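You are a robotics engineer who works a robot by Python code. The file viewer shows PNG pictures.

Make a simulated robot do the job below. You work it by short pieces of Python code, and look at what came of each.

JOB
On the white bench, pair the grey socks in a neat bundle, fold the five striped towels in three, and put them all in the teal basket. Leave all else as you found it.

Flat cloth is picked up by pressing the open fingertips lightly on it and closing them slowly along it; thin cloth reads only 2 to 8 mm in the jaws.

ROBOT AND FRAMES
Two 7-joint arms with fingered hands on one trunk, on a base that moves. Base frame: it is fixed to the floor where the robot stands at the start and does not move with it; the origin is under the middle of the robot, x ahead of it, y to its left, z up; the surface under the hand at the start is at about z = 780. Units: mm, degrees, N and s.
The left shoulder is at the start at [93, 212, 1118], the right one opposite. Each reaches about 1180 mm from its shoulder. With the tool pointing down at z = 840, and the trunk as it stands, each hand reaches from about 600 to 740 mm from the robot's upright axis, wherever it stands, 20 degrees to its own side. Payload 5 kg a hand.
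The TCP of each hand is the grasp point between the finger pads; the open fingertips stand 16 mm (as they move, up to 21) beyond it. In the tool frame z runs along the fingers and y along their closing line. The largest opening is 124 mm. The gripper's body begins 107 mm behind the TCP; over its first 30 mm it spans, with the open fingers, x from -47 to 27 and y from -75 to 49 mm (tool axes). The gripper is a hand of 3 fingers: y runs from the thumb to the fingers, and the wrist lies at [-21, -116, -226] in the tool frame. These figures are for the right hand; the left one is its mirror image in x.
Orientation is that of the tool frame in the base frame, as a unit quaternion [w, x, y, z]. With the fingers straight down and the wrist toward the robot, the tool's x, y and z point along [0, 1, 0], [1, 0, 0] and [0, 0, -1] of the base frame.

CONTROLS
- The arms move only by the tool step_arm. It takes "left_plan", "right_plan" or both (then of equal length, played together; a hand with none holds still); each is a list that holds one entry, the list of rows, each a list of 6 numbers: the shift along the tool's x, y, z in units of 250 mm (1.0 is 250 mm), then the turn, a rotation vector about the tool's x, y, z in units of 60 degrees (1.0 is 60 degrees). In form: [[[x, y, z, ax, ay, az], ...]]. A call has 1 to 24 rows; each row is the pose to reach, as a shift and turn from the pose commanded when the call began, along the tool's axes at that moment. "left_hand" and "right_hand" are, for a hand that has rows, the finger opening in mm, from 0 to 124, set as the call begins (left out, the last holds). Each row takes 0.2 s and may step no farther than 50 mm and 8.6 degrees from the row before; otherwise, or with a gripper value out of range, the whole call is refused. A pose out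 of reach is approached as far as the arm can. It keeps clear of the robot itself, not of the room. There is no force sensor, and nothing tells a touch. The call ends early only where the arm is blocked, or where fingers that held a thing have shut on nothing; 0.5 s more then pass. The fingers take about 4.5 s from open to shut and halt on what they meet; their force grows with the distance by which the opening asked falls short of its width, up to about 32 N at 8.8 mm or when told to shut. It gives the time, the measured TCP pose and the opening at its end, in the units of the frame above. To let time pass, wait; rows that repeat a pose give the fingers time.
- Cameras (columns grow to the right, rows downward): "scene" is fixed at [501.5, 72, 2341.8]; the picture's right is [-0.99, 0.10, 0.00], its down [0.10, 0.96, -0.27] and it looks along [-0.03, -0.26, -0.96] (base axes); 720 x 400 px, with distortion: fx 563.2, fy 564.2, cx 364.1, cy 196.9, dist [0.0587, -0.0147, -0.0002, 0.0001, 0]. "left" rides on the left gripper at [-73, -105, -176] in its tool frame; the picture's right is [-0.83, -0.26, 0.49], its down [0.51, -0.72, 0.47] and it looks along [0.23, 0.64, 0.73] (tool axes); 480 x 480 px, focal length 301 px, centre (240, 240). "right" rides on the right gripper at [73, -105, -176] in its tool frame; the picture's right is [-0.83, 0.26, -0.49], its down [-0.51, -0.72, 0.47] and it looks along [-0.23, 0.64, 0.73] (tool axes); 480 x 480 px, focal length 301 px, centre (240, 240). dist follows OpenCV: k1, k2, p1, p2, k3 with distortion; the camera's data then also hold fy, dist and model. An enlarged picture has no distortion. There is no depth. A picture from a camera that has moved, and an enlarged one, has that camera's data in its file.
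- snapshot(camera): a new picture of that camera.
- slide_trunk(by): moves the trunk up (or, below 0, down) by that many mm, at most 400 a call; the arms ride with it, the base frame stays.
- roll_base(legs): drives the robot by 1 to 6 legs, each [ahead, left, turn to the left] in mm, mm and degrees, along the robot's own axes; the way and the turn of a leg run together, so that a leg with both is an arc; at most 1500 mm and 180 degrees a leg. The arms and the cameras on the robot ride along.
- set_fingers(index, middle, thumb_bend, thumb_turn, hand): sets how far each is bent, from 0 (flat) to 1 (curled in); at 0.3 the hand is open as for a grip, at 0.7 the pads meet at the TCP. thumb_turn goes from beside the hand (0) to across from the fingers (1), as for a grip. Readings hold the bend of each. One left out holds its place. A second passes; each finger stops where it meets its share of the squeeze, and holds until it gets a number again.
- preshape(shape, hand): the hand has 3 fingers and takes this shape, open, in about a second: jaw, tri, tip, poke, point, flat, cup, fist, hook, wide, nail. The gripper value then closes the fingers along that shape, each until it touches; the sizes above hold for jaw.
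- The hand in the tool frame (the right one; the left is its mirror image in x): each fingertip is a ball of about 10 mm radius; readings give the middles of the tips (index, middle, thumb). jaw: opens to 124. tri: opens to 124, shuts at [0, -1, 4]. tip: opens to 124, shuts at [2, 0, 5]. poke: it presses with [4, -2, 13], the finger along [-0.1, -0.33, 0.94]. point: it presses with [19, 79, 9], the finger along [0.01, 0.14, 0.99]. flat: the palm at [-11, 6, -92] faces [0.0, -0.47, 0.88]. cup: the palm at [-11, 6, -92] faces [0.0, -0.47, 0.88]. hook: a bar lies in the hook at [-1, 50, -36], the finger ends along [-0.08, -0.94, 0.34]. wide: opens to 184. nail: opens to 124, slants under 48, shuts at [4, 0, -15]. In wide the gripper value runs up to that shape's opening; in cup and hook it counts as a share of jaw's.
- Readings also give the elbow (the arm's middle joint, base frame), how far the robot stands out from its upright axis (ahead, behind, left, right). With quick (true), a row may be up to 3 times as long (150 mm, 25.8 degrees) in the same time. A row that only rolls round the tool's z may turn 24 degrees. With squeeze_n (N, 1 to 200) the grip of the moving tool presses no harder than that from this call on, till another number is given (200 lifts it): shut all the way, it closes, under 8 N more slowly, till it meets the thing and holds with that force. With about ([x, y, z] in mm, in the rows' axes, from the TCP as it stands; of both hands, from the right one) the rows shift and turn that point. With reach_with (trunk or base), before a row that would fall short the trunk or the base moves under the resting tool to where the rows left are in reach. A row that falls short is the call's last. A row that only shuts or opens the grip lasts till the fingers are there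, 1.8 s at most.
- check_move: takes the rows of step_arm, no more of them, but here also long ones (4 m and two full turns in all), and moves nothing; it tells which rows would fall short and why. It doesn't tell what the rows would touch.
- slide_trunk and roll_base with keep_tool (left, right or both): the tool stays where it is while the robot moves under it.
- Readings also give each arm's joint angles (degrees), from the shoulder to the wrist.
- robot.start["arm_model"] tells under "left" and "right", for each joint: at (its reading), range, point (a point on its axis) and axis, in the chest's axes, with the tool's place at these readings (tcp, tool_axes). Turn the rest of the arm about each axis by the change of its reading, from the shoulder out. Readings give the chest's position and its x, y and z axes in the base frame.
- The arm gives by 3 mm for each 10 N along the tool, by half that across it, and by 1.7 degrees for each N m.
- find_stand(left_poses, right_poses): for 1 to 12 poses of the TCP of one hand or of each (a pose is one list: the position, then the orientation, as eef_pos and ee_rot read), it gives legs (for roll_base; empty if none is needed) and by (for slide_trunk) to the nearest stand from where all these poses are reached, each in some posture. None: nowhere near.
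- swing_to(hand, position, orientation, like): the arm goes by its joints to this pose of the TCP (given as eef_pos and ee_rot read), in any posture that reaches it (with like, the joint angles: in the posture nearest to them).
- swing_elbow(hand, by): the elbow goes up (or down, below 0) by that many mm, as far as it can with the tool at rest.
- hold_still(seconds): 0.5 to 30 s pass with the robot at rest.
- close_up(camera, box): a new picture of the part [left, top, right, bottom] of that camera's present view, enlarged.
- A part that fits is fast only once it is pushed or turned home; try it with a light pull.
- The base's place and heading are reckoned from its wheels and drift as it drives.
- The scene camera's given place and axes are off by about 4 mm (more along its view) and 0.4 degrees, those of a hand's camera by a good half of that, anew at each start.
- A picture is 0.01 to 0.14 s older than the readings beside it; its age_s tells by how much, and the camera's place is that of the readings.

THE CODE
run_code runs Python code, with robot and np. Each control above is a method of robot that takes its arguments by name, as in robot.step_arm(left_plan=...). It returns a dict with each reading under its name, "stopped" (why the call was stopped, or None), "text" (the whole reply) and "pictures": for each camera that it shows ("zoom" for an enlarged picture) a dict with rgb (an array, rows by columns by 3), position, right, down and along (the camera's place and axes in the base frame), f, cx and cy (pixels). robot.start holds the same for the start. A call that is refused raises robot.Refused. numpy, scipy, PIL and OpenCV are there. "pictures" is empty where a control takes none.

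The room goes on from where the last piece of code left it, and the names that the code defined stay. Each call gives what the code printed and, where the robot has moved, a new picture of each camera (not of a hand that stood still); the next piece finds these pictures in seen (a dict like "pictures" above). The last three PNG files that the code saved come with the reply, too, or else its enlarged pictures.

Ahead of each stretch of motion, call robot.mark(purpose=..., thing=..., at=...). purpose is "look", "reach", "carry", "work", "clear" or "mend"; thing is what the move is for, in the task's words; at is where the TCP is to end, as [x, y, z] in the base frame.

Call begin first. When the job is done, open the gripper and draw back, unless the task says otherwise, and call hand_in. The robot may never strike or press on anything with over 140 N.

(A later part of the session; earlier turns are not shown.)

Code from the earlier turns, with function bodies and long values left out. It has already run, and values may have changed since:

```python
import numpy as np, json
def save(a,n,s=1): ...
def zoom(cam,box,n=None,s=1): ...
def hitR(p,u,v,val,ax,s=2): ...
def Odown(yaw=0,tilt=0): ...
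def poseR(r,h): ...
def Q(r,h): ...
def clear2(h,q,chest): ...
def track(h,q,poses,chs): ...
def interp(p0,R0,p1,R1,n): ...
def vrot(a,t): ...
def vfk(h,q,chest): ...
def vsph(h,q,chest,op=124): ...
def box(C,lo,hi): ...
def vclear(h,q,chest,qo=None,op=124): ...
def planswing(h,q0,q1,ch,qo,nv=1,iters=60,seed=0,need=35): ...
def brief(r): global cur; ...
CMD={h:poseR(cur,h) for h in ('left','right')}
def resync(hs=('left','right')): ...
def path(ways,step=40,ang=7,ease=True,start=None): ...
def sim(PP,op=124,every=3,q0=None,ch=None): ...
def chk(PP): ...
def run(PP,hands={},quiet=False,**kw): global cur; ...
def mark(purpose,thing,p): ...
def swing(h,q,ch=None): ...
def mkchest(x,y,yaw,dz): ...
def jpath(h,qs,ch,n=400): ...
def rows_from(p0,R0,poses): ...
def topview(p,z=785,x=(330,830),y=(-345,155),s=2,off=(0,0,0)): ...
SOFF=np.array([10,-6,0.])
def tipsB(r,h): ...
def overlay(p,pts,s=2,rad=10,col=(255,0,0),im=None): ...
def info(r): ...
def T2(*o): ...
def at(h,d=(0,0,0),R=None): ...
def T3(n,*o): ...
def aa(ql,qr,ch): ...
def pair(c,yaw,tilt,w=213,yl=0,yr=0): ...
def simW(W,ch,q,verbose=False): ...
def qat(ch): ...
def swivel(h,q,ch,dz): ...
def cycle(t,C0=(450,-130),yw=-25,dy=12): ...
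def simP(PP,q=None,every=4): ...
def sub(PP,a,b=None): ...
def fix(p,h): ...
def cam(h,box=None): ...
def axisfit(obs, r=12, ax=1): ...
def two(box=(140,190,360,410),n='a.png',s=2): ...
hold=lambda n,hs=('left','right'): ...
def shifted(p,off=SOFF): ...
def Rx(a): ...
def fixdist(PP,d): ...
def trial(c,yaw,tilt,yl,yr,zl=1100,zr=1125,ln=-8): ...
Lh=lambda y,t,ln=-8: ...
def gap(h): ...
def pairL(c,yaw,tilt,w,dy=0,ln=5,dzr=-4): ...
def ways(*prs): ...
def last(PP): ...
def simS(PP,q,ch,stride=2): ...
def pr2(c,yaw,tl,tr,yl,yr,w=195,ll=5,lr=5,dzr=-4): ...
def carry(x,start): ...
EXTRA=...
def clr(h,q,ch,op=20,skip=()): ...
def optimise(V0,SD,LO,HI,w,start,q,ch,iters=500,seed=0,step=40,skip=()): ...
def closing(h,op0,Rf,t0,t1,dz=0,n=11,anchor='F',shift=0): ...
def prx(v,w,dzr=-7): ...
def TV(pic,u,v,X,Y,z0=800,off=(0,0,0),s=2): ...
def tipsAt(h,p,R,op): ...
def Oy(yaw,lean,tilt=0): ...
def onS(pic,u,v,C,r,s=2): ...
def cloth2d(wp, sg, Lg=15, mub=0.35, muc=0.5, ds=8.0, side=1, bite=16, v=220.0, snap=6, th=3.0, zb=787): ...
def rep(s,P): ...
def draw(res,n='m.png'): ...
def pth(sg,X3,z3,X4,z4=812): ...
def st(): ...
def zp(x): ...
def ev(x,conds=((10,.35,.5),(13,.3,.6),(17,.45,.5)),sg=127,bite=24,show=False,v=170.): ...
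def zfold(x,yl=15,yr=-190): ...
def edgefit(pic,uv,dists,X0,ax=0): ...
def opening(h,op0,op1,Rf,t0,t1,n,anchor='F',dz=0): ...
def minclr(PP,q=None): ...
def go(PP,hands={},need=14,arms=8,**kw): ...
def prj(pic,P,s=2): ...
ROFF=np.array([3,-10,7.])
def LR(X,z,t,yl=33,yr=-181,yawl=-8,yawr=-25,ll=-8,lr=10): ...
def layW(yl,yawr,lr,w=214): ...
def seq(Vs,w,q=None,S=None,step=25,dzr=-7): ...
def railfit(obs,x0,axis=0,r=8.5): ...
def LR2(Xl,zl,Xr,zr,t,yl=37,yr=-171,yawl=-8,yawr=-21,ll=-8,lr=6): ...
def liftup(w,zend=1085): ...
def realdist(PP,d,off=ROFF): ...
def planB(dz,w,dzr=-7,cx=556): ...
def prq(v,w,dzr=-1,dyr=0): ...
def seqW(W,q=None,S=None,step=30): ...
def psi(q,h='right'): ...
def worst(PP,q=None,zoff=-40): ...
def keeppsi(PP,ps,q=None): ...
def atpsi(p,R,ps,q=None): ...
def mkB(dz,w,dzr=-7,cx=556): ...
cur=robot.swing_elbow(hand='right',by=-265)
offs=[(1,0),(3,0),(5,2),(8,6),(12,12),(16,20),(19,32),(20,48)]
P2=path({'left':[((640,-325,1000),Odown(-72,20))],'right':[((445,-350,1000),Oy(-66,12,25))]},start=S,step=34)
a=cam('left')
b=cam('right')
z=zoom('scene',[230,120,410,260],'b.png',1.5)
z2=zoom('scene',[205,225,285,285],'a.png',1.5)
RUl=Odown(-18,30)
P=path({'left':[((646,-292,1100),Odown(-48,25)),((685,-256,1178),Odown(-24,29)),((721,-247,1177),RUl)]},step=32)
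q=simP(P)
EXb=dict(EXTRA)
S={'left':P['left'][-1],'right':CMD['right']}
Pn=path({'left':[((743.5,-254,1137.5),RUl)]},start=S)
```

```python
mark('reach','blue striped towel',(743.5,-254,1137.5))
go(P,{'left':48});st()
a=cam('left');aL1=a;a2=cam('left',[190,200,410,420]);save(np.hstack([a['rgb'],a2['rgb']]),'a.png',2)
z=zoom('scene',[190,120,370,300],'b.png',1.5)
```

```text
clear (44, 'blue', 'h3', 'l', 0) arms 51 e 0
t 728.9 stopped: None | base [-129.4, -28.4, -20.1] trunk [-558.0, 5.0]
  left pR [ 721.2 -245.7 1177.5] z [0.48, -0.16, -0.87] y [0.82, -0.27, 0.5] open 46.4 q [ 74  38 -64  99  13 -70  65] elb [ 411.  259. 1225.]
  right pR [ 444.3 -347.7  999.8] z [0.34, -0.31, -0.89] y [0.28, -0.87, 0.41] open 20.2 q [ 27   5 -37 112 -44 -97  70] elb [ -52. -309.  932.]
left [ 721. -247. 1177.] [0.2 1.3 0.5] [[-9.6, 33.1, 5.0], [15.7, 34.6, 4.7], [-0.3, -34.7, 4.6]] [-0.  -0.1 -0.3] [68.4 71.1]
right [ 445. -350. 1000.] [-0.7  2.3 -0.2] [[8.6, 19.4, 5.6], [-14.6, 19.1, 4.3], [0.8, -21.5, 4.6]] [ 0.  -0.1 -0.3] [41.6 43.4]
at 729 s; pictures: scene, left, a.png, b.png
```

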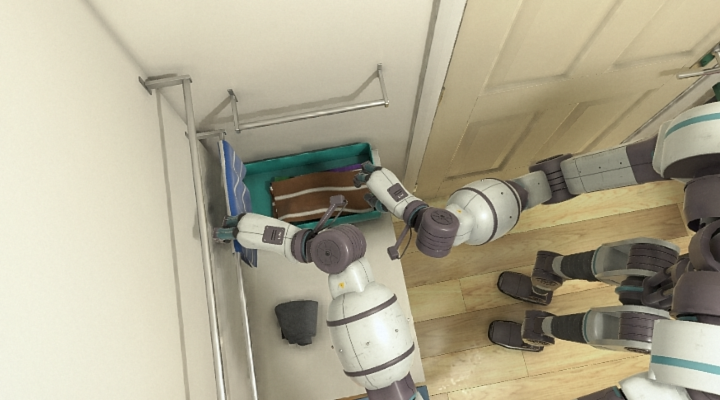

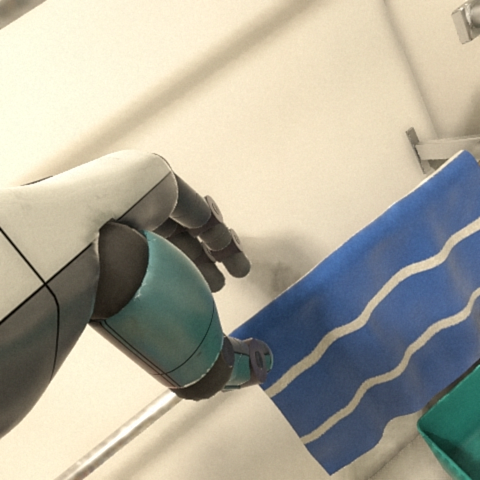

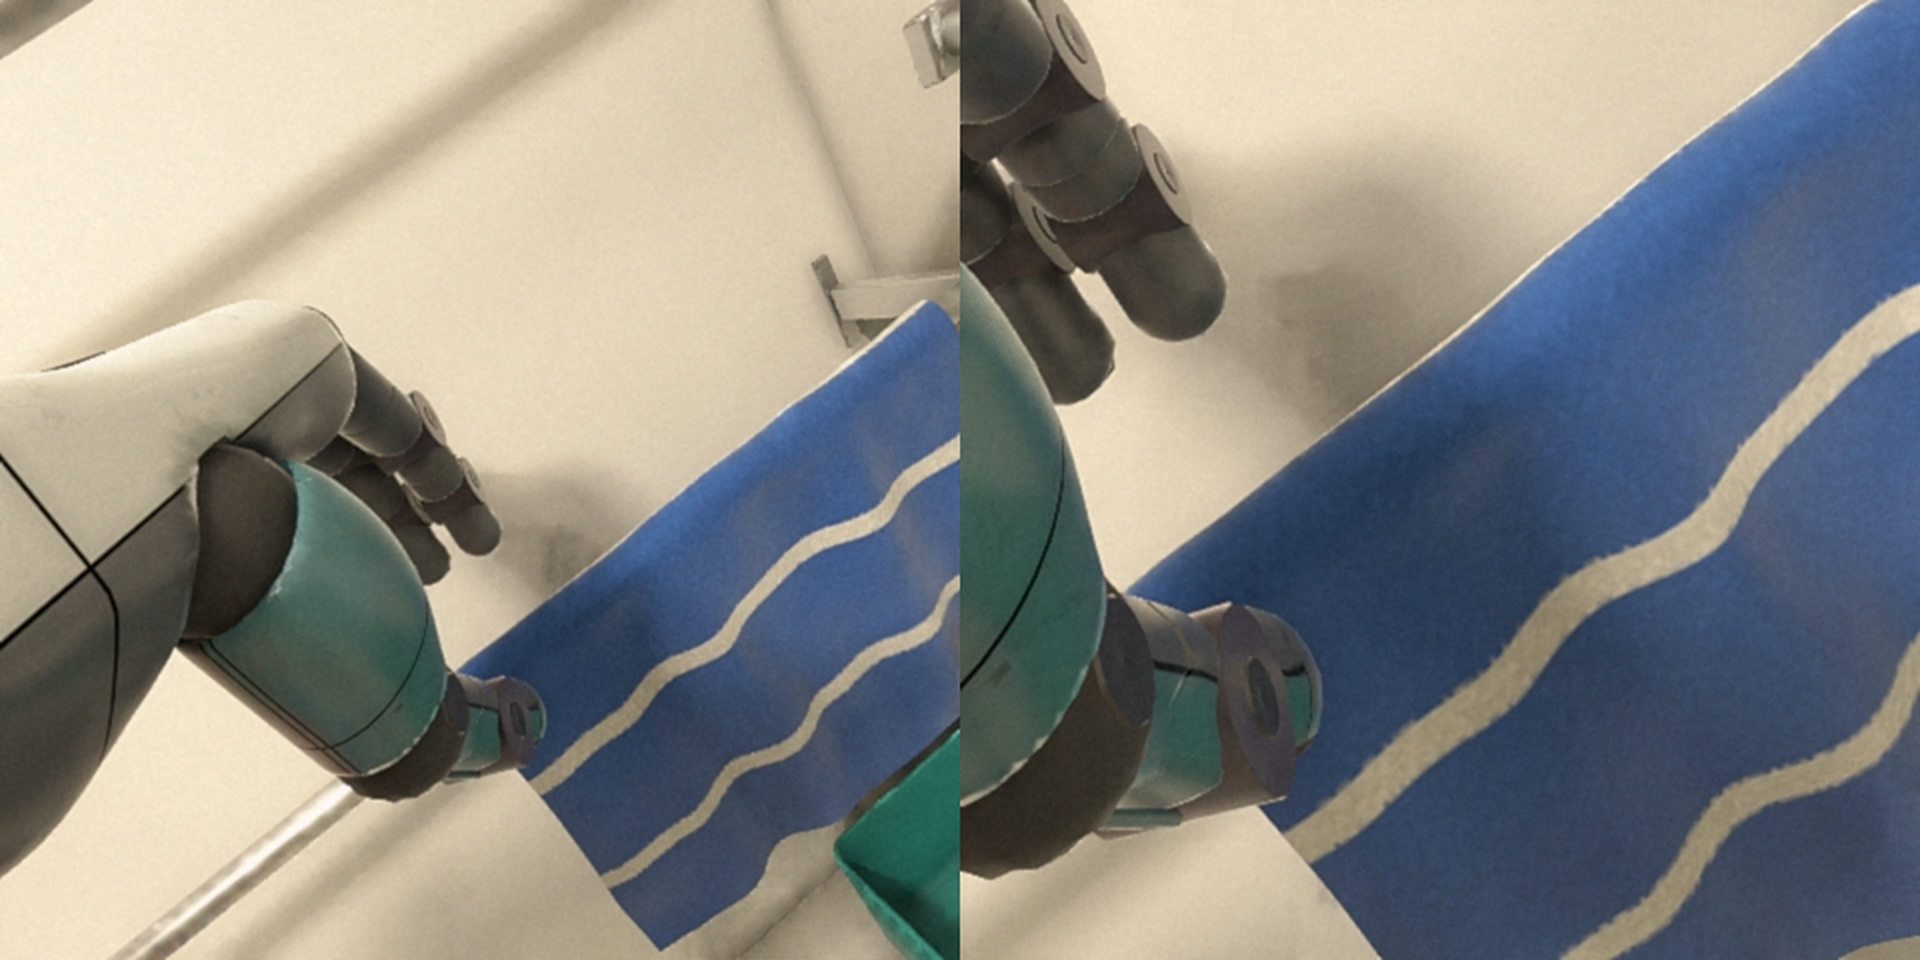

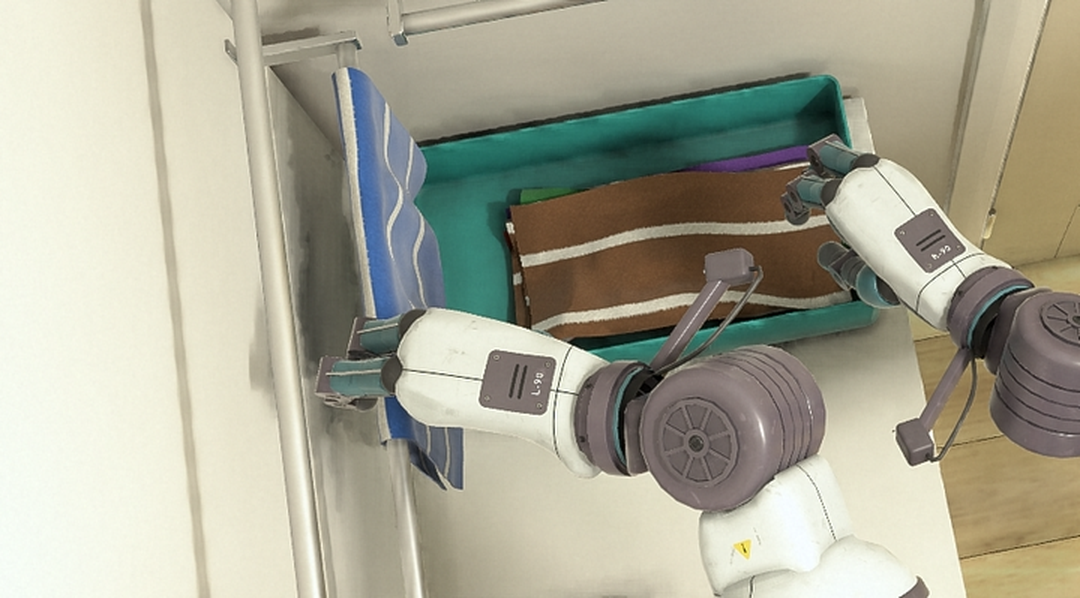

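```python
for u,v in [(132,955),(345,802),(470,660),(600,558),(780,412),(925,300)]:
    print([np.round(hitR(a,u,v,x,0),1) for x in (742,745,748)])
print('edge',[np.round(hitR(a,u,v,735,0)) for u,v in [(520,770),(603,880),(661,950)]])
print('scene edge',np.round(hitR(z,395,440,1143,2,1.5)+SOFF),'rail',np.round(hitR(z,405,520,1135,2,1.5)+SOFF))
# scene check with the left hand's own fingers
pL,RL_=poseR(cur,'left');tips=np.array(cur['left_fingertips'])@RL_.T+pL;print(np.round(tips));print(prj(z,tips-SOFF,1.5))
```

```text
[array([ 742. ,  -59.9, 1139.9]), array([ 745. ,  -57.1, 1138. ]), array([ 748. ,  -54.3, 1136. ])]
[array([ 742. , -156.3, 1134.5]), array([ 745. , -154.9, 1132.5]), array([ 748. , -153.4, 1130.5])]
[array([ 742. , -229.6, 1150.1]), array([ 745. , -229.2, 1148.3]), array([ 748. , -228.8, 1146.5])]
[array([ 742. , -295.7, 1150.1]), array([ 745. , -296.2, 1148.3]), array([ 748. , -296.8, 1146.5])]
[array([ 742. , -392.5, 1151.8]), array([ 745. , -394.4, 1150.1]), array([ 748. , -396.3, 1148.3])]
[array([ 742. , -473.2, 1151.2]), array([ 745. , -476.2, 1149.4]), array([ 748. , -479.2, 1147.6])]
edge [array([ 735., -218., 1099.]), array([ 735., -213., 1024.]), array([ 735., -212.,  965.])]
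scene edge [ 748. -225. 1143.] rail [ 749. -174. 1135.]
[[ 748. -265. 1190.]
 [ 757. -241. 1191.]
 [ 695. -237. 1156.]]
[[371. 365.]
 [361. 404.]
 [471. 403.]]
at 729 s; pictures: none, as the robot has not moved
```

```python
EXTRA.clear()
pl=np.array([743.5,-251,1137.3])
P=path({'left':[(pl,RUl)]},step=14)
mark('reach','blue striped towel',pl)
go(P,quiet=True)
run(hold(1,('left',)),{'left':0},squeeze_n=8);st()
g=gap('left')
if 29<g.min() and g.max()<42:
    p,R=CMD['left'];t=np.array(cur['left_fingertips']);yc=((t[0,1]+t[1,1])/2+t[2,1])/2
    P={'left':[(p-R[:,2]*d+R[:,1]*np.clip(yc*.4,-2,2)*min(d/8,1),R) for d in (4,9,14,19,25,25)]}
    mark('work','blue striped towel',P['left'][-1][0])
    go(P,{'left':0},squeeze_n=8);st()
a2=cam('left',[140,190,360,410]);save(a2['rgb'],'a.png',2)
```

```text
clear (37, 'wallX', 'kn', 'l', 5) arms 115 e 0
t 732.7 stopped: None | base [-129.4, -28.4, -20.1] trunk [-558.0, 5.0]
  left pR [ 745.6 -249.2 1138.3] z [0.48, -0.16, -0.86] y [0.82, -0.27, 0.5] open 9.7 q [ 72  37 -65  94  11 -65  66] elb [ 407.  253. 1212.]
  right pR [ 444.4 -347.5  999.5] z [0.34, -0.31, -0.89] y [0.28, -0.87, 0.41] open 20.2 q [ 27   5 -37 112 -44 -97  70] elb [ -52. -309.  933.]
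left [ 743.5 -251.  1137.3] [2.1 1.8 1. ] [[-8.6, 21.5, 5.3], [16.5, 15.3, 6.2], [-1.0, -14.9, 4.6]] [ 0.1 -0.1 -0.3] [37.2 34.9]
right [ 445. -350. 1000.] [-0.6  2.5 -0.5] [[8.6, 19.4, 5.6], [-14.6, 19.1, 4.3], [0.8, -21.5, 4.6]] [ 0.  -0.1 -0.3] [41.6 43.4]
clear (39, 'wallX', 'kn', 'l', 0) arms 117 e 0
t 734.4 stopped: None | base [-129.4, -28.4, -20.1] trunk [-558.0, 5.0]
  left pR [ 733.5 -246.5 1159.7] z [0.48, -0.16, -0.86] y [0.82, -0.27, 0.5] open 7.5 q [ 73  37 -64  97  12 -67  65] elb [ 408.  258. 1218.]
  right pR [ 444.5 -347.8  999.7] z [0.34, -0.31, -0.89] y [0.28, -0.87, 0.41] open 20.2 q [ 27   5 -37 112 -44 -97  70] elb [ -52. -309.  933.]
left [ 732.2 -247.3 1159.3] [1.3 0.8 0.4] [[-8.7, 15.1, 2.8], [16.7, 9.3, 3.1], [-1.3, -5.5, 0.9]] [ 0.1 -0.2 -0.4] [22.  23.4]
right [ 445. -350. 1000.] [-0.5  2.2 -0.3] [[8.6, 19.4, 5.6], [-14.6, 19.1, 4.3], [0.8, -21.5, 4.6]] [ 0.  -0.1 -0.3] [41.6 43.4]
at 734 s; pictures: scene, left, a.png
```

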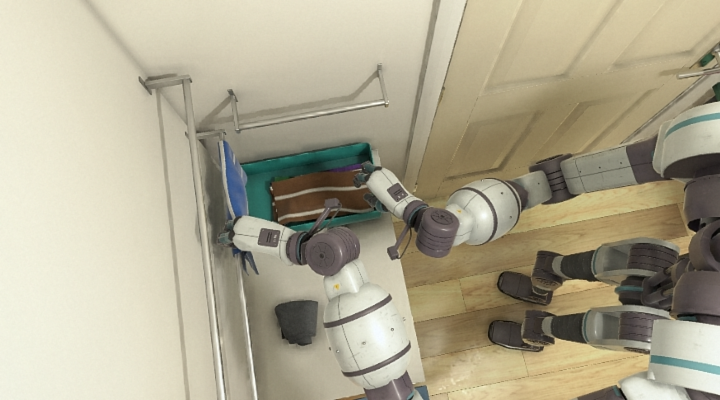

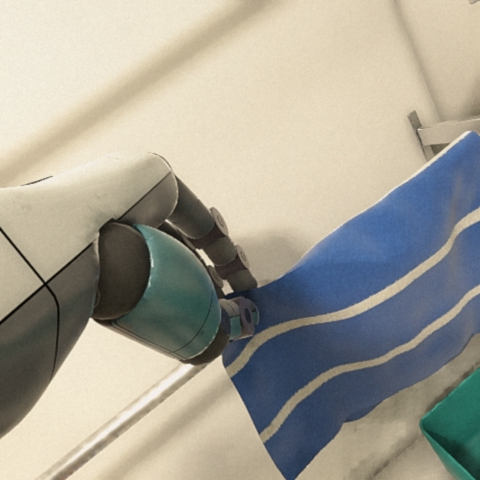

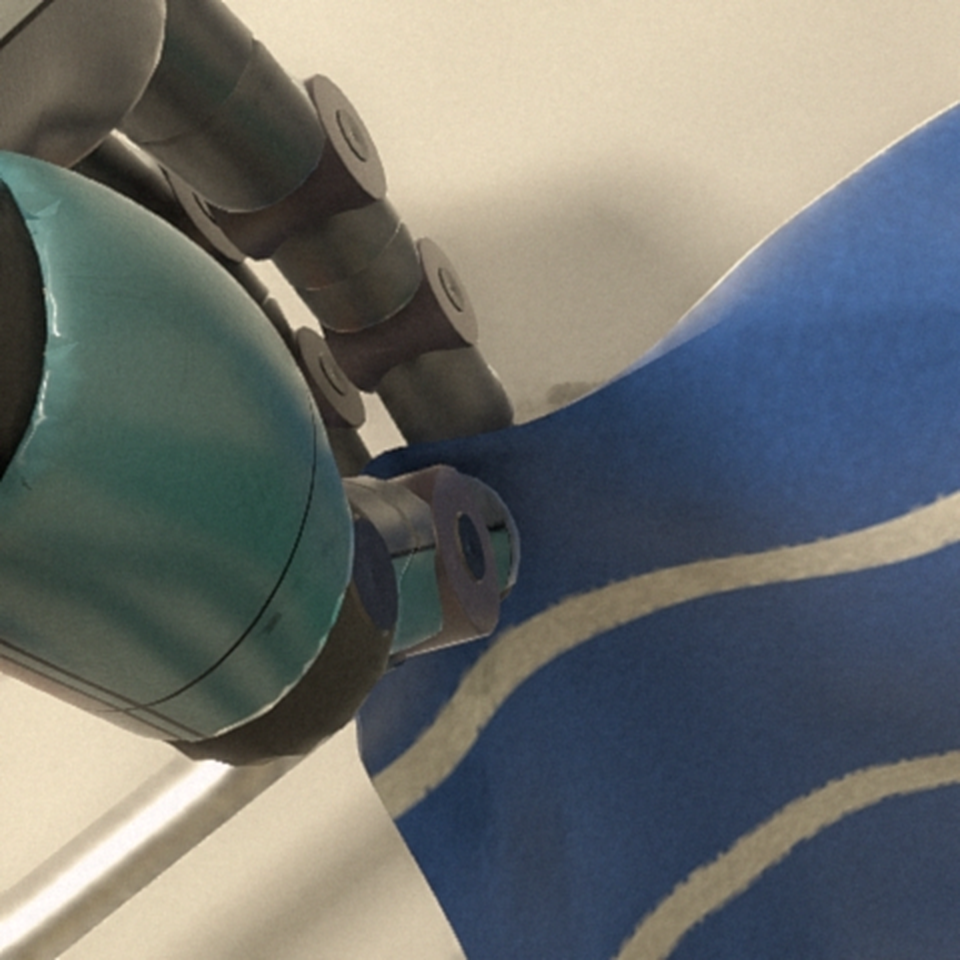

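```python
P=path({'left':[((716,-205,1160),RUl),((703,-150,1160),Odown(-17,30)),((700,-90,1160),Odown(-16,30))]},step=20)
mark('carry','blue striped towel',P['left'][-1][0])
go(P,{'left':0},squeeze_n=10);st()
a=cam('left');save(a['rgb'],'a.png',2)
z=zoom('scene',[190,170,320,330],'b.png',1.5)
```

```text
clear (51, 'wallX', 'kn', 'l', 0) arms 117 e 0
t 736.9 stopped: None | base [-129.4, -28.4, -20.1] trunk [-558.0, 5.0]
  left pR [ 701.7  -88.6 1160.4] z [0.48, -0.14, -0.86] y [0.83, -0.24, 0.5] open 4.8 q [ 67  56 -61 112  16 -66  68] elb [ 358.  406. 1238.]
  right pR [ 444.2 -347.5  999.8] z [0.34, -0.31, -0.89] y [0.28, -0.87, 0.41] open 20.2 q [ 27   5 -37 112 -44 -97  70] elb [ -52. -309.  932.]
left [ 700.  -90. 1160.] [1.7 1.4 0.4] [[-8.2, 13.8, 4.0], [14.8, 7.4, 3.9], [-0.5, -6.4, 2.0]] [-0.  -0.2 -0.4] [21.7 20.7]
right [ 445. -350. 1000.] [-0.8  2.5 -0.2] [[8.6, 19.4, 5.6], [-14.6, 19.1, 4.3], [0.8, -21.5, 4.6]] [ 0.  -0.1 -0.3] [41.6 43.4]
at 738 s; pictures: scene, left, a.png, b.png
```

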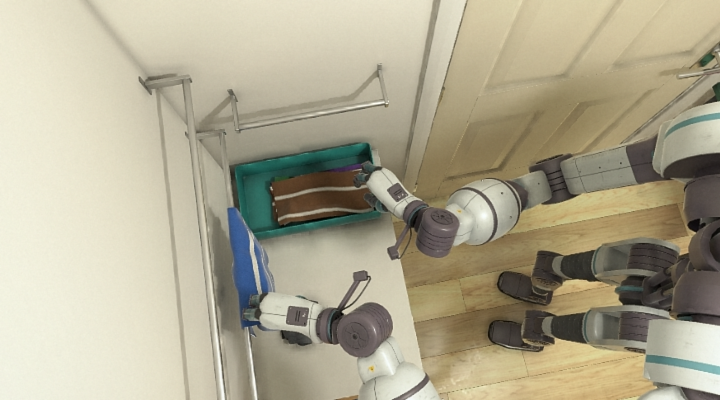

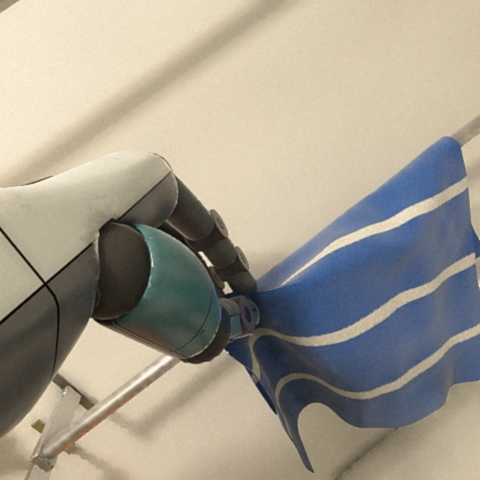

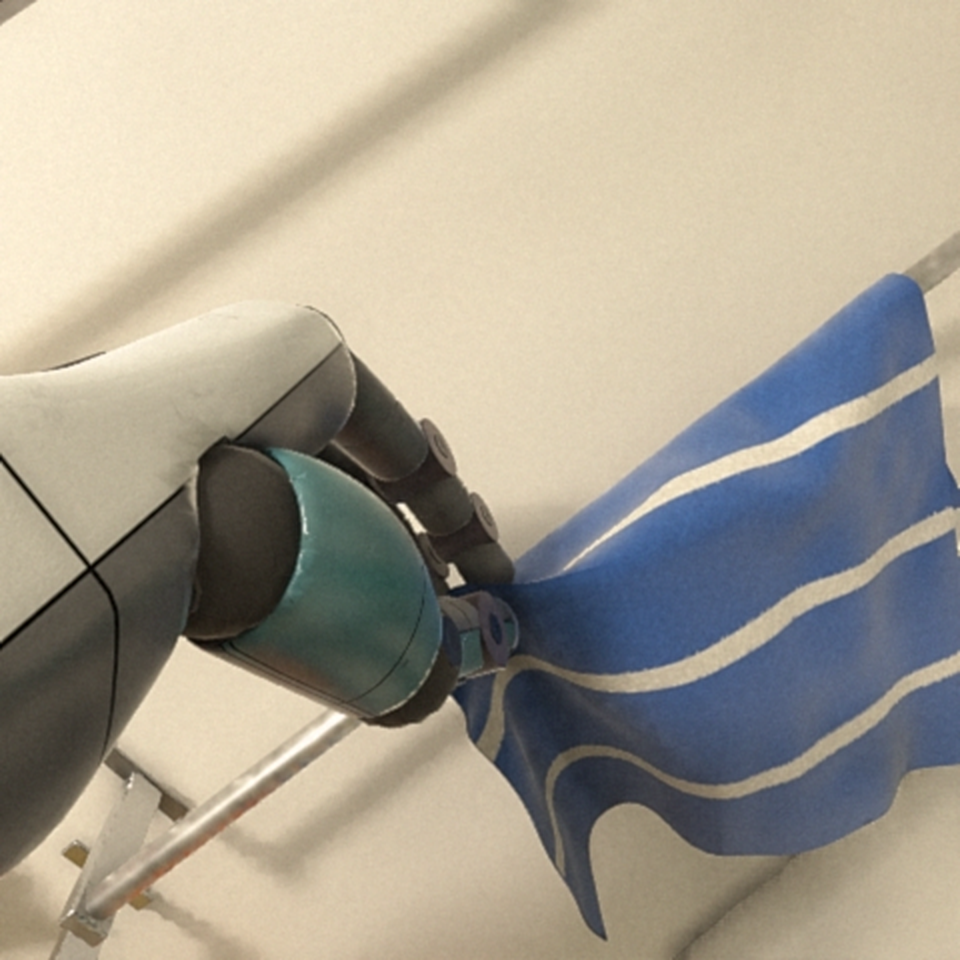

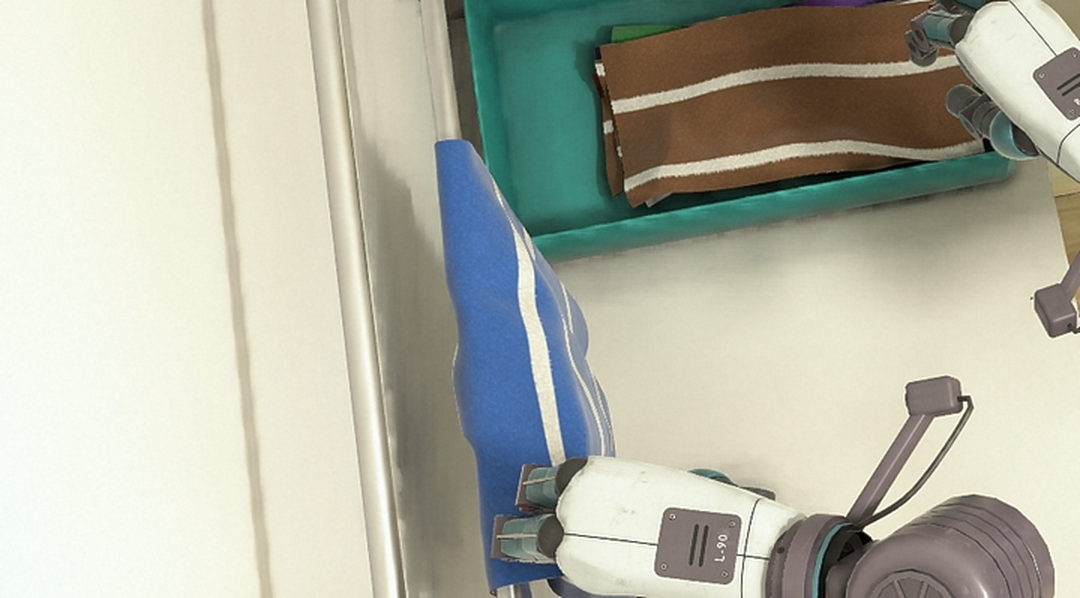

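```python
for nm,(u,v) in [('top',(900,275)),('s193 edge',(936,362)),('s261 edge',(955,513)),('s193 30in',(880,397))]:
    print(nm,[np.round(hitR(a,u,v,x,0)) for x in (745,735,728)])
print('scene edge',np.round(hitR(z,452,140,1143,2,1.5)+SOFF))
EX=[]
RUr=Oy(-16,2,28)
W={'left':[((695,-30,1159),Odown(-16,30)),((693,10,1159),Odown(-15,30)),((693,42,1159),Odown(-15,30))],
   'right':[((490,-315,1070),Oy(-50,10,26)),((560,-255,1135),Oy(-32,6,27)),((640,-195,1170),Oy(-20,3,28))]}
P=path(W,step=34);print(len(P['left']));q=simP(P);print(worst(P));print(keeppsi(P,-55))
```

```text
top [array([ 745., -322., 1144.]), array([ 735., -313., 1149.]), array([ 728., -307., 1152.])]
s193 edge [array([ 745., -323., 1096.]), array([ 735., -314., 1103.]), array([ 728., -308., 1108.])]
s261 edge [array([ 745., -303., 1018.]), array([ 735., -295., 1029.]), array([ 728., -289., 1036.])]
s193 30in [array([ 745., -291., 1100.]), array([ 735., -283., 1106.]), array([ 728., -278., 1111.])]
scene edge [ 747. -326. 1143.]
12
sim n 12 e 0 clear (82, 'wallX', 'kn', 'l', 0) lim (18, 'r', 6, 0) arms (48, 'cam', 'cam', 11) |q6|min 57
    [ 62  72 -59 118  19 -57  71] [ 52  -2 -41  99 -11 -81  40] Relb [ 123. -323. 1049.]
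[75, 59, 34, 20, 10, 10, 10, 13, 11, 18, 21, 23]
[(-20, -54), (-25, -55), (-29, -56), (-26, -55), (-25, -56), (-22, -56), (-12, -55), (-6, -55), (-5, -56), (-4, -56), (2, -56), (12, -54)]
at 738 s; pictures: none, as the robot has not moved
```

```python
W={'left':[((693,-30,1159),Odown(-16,30)),((690,15,1159),Odown(-15,30)),((690,50,1159),Odown(-15,30)),((690,55,1159),Odown(-15,30))],
   'right':[((485,-285,1010),Oy(-50,9,26)),((555,-210,1045),Oy(-33,5,27)),((635,-170,1135),Oy(-22,3,28)),((700,-153,1168),Oy(-17,2,28))]}
P=path(W,step=34);print(len(P['left']));q=simP(P);print(worst(P));print(keeppsi(P,-45));print(np.round([p for p,R in P['left']])[:,1])
```

```text
14
sim n 14 e 0 clear (82, 'wallX', 'kn', 'l', 0) lim (16, 'r', 2, 13) arms (24, 'cam', 'cam', 10) |q6|min 56
    [ 62  74 -58 118  19 -56  71] [ 57  -7 -42  87 -10 -75  41] Relb [ 159. -296. 1082.]
[88, 97, 96, 96, 99, 101, 101, 93, 77, 65, 66, 73, 87, 90]
[(17, -46), (19, -46), (36, -44), (40, -44), (46, -45), (51, -46), (62, -45), (63, -45), (59, -46), (58, -46), (61, -46), (77, -45), (85, -45), (88, -45)]
[-80. -60. -37. -20.  -5.   7.  18.  28.  38.  46.  51.  54.  55.  55.]
at 738 s; pictures: none, as the robot has not moved
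```

```python
mark('reach','blue striped towel',(747,-147,1124))
go({h:P[h][:7] for h in P},{'right':48},need=30,quiet=True);print(round(psi(Q(cur,'right'))),gap('left'))
go({h:P[h][7:] for h in P},need=30);st();print(round(psi(Q(cur,'right'))))
a=cam('left');b=cam('right');bU=b;save(np.hstack([a['rgb'],b['rgb']]),'a.png',2)
z=zoom('scene',[190,230,320,400],'b.png',1.5)
```

```text
clear (82, 'wallX', 'kn', 'l', 0) arms 77 e 0
-27 [21.7 20.7]
clear (82, 'wallX', 'kn', 'r', 6) arms 24 e 0
t 741.6 stopped: None | base [-129.3, -28.3, -20.1] trunk [-558.0, 5.0]
  left pR [ 691.7   56.6 1159.7] z [0.48, -0.13, -0.87] y [0.84, -0.22, 0.5] open 4.8 q [ 62  74 -59 118  19 -55  71] elb [ 281.  522. 1295.]
  right pR [ 700.  -151.7 1167.6] z [0.45, -0.11, -0.88] y [0.84, -0.28, 0.47] open 46.4 q [ 63  -2 -51  87  -4 -76  50] elb [ 171. -344. 1116.]
left [ 690.   55. 1159.] [1.7 1.6 0.7] [[-8.2, 13.8, 4.0], [14.8, 7.4, 3.9], [-0.5, -6.4, 2.0]] [0.1 0.  0. ] [21.7 20.7]
right [ 700. -153. 1168.] [-0.   1.3 -0.4] [[9.0, 33.4, 4.7], [-15.1, 33.9, 4.8], [-0.2, -34.8, 4.1]] [ 0.   0.1 -0.5] [68.8 70.3]
-39
at 742 s; pictures: scene, right, left, a.png, b.png
```

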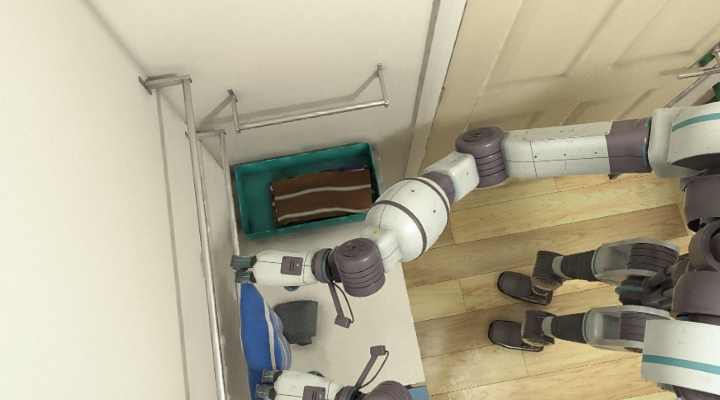

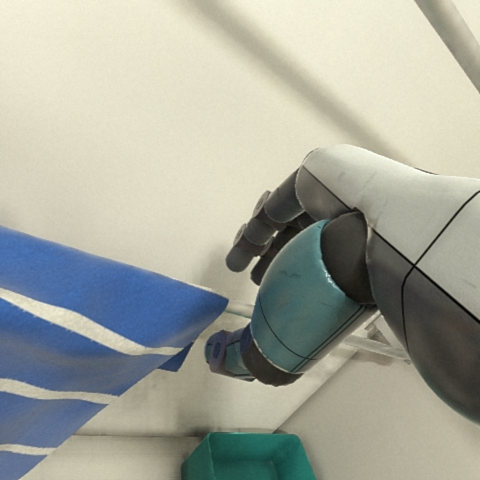

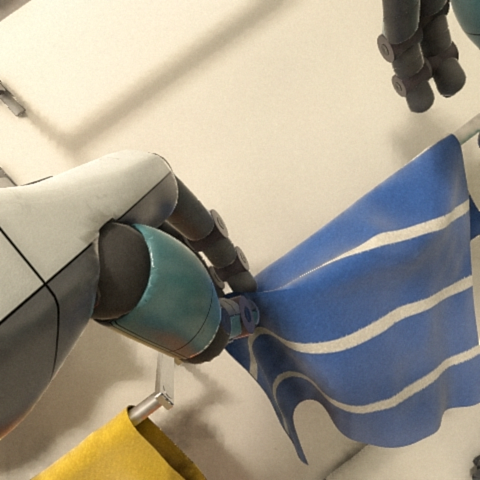

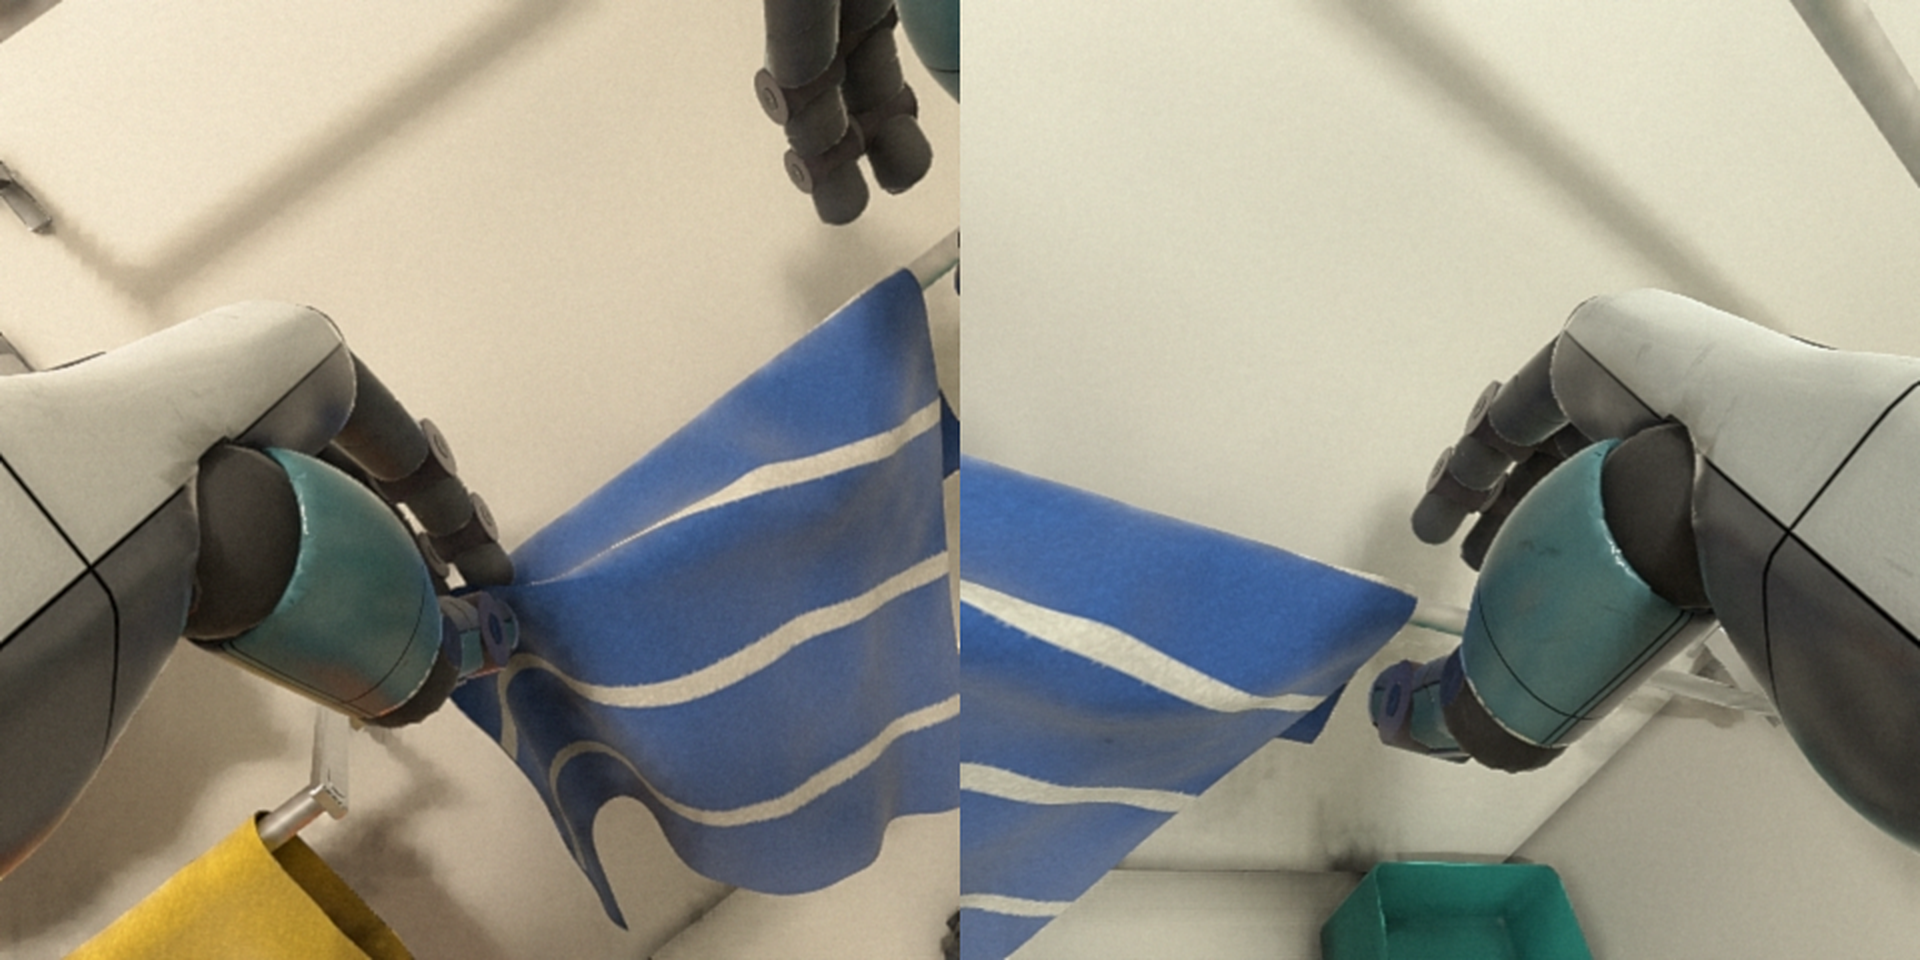

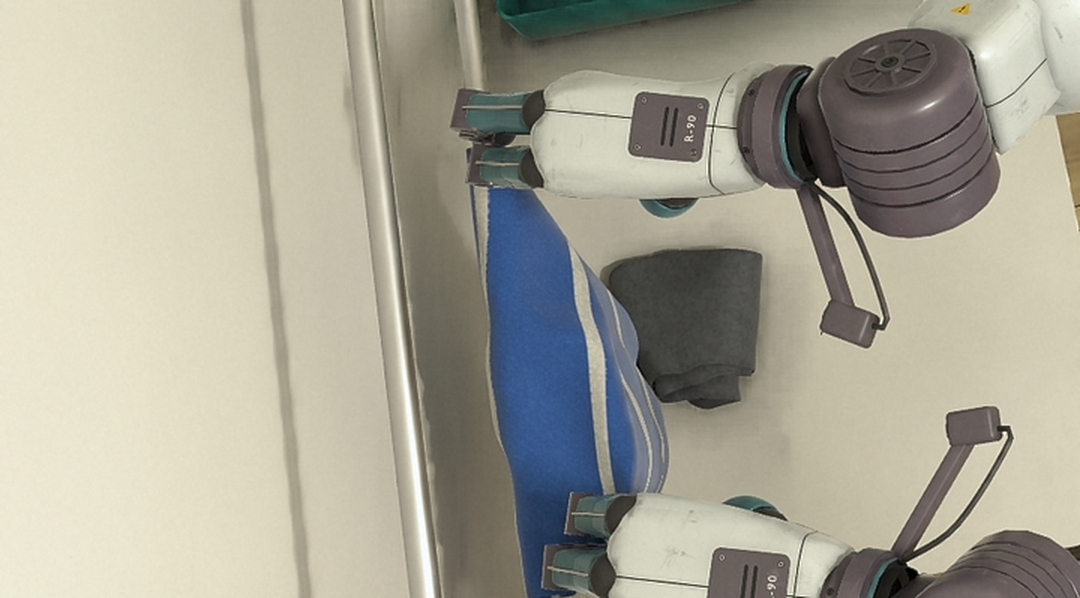

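```python
b2=cam('right',[180,260,280,360]);save(b2['rgb'],'a.png',2)
for nm,(u,v) in [('edge top',(458,598)),('sil',(400,572)),('sil',(300,543)),('rail c',(485,622))]:
    print(nm,[np.round(hitR(b,u,v,x,0),1) for x in (742,745,748)])
# right fingertips seen by the left camera
pR_,RR_=poseR(cur,'right');tips=np.array(cur['right_fingertips'])@RR_.T+pR_;print(np.round(tips,1));print(prj(a,tips),prj(a,tips+ROFF))
print('left cam: edge top',[np.round(hitR(a,905,268,x,0),1) for x in (742,745,748)],'rail',[np.round(hitR(a,940,255,x,0),1) for x in (742,745,748)])
T3('edge top',(a,908,268),(b,458,598));T3('s193 edge',(a,940,412),(b,366,703));T3('s261 edge',(a,947,562),(b,230,803))
print('scene rail',np.round(hitR(z,470,50,1135,2,1.5)+SOFF,1))
```

```text
edge top [array([ 742. , -176.3, 1133.1]), array([ 745. , -178.5, 1130.8]), array([ 748. , -180.7, 1128.6])]
sil [array([ 742. , -144. , 1137.7]), array([ 745. , -145.7, 1135.5]), array([ 748. , -147.4, 1133.3])]
sil [array([ 742. , -100.2, 1137.4]), array([ 745. , -101.2, 1135.2]), array([ 748. , -102.2, 1133.1])]
rail c [array([ 742. , -197.2, 1124.1]), array([ 745. , -199.8, 1121.7]), array([ 748. , -202.3, 1119.3])]
[[ 732.8 -153.  1179.4]
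 [ 726.  -176.1 1178.7]
 [ 672.6 -142.6 1147.7]]
[[841. 227.]
 [901. 192.]
 [990. 303.]] [[849. 199.]
 [908. 163.]
 [998. 268.]]
left cam: edge top [array([ 742. , -180.5, 1142.8]), array([ 745. , -183.1, 1141.3]), array([ 748. , -185.8, 1139.9])] rail [array([ 742. , -198.1, 1137.7]), array([ 745. , -200.9, 1136.2]), array([ 748. , -203.8, 1134.6])]
edge top       [ 707.  -150.6 1159.1] [0.1, 0.1]
s193 edge      [ 712.9 -147.7 1092. ] [0.9, 0.9]
s261 edge      [ 699.8 -114.  1038.2] [0.4, 0.4]
scene rail [ 749.4 -245.1 1135. ]
at 742 s; pictures: a.png
```

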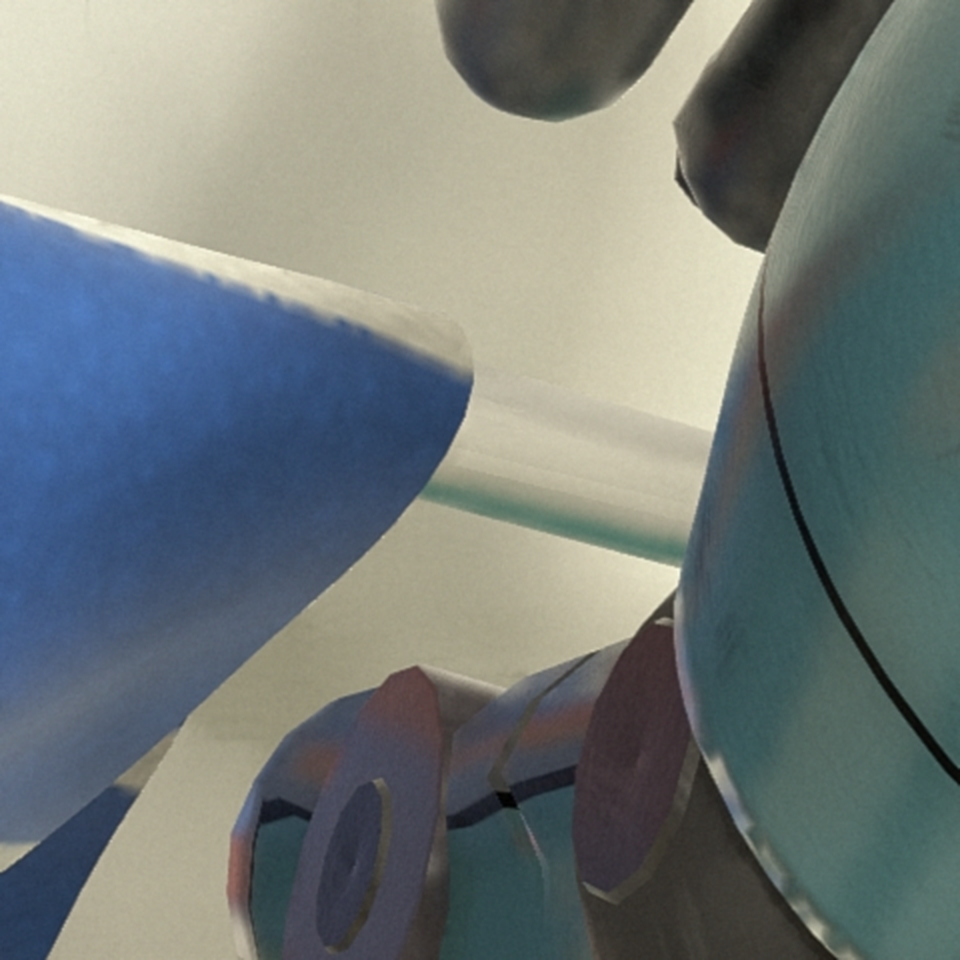

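```python
pr=np.array([744.8,-151,1122.8])
P=path({'right':[((722,-148,1160),RUr),(pr,RUr)]},step=15);print(worst(P))
mark('reach','blue striped towel',pr)
go(P,quiet=True)
run(hold(1,('right',)),{'right':0},squeeze_n=8);st()
g=gap('right')
if 27<g.min() and g.max()<42:
    p,R=CMD['right'];t=np.array(cur['right_fingertips']);yc=((t[0,1]+t[1,1])/2+t[2,1])/2
    P={'right':[(p-R[:,2]*d+R[:,1]*np.clip(yc*.4,-2,2)*min(d/8,1),R) for d in (4,9,14,19,25,25)]}
    mark('work','blue striped towel',P['right'][-1][0])
    go(P,{'right':0},squeeze_n=8);st()
a,b=two()
```

```text
[89, 86, 86, 88, 75, 64, 59]
clear (37, 'wallX', 'kn', 'r', 6) arms 45 e 0
t 746.3 stopped: None | base [-129.3, -28.4, -20.1] trunk [-558.0, 5.0]
  left pR [ 692.3   56.3 1159.2] z [0.48, -0.13, -0.87] y [0.84, -0.22, 0.5] open 4.8 q [ 62  74 -59 118  19 -55  71] elb [ 281.  522. 1295.]
  right pR [ 747.  -149.8 1121.1] z [0.46, -0.1, -0.88] y [0.84, -0.26, 0.47] open 8.4 q [ 67  -1 -59  77  -1 -68  57] elb [ 186. -355. 1145.]
left [ 690.   55. 1159.] [2.3 1.3 0.2] [[-8.2, 13.8, 4.0], [14.8, 7.4, 3.9], [-0.5, -6.4, 2.0]] [0.1 0.  0. ] [21.7 20.7]
right [ 744.8 -151.  1122.8] [ 2.2  1.2 -1.7] [[8.8, 12.2, 6.9], [-14.7, 21.5, 4.9], [-1.0, -14.7, 4.4]] [-0.   0.2 -0.3] [28.7 38.7]
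clear (39, 'wallX', 'kn', 'r', 0) arms 62 e 0
t 747.9 stopped: None | base [-129.3, -28.3, -20.1] trunk [-558.0, 5.0]
  left pR [ 691.7   56.4 1159.6] z [0.48, -0.13, -0.87] y [0.84, -0.22, 0.5] open 4.8 q [ 62  74 -59 118  19 -55  71] elb [ 281.  522. 1295.]
  right pR [ 733.6 -147.  1144.5] z [0.46, -0.1, -0.88] y [0.84, -0.26, 0.47] open 6.2 q [ 68   0 -58  80   0 -71  56] elb [ 186. -358. 1148.]
left [ 690.   55. 1159.] [1.7 1.4 0.6] [[-8.2, 13.8, 4.0], [14.8, 7.4, 3.9], [-0.5, -6.4, 2.0]] [ 0.  -0.1  0.1] [21.7 20.7]
right [ 733.7 -148.6 1145.1] [-0.   1.6 -0.6] [[8.8, 7.9, 6.2], [-14.7, 18.2, 2.9], [-0.4, -11.6, 2.8]] [-0.   0.1 -0.4] [21.8 33.1]
at 748 s; pictures: scene, right, a.png
```

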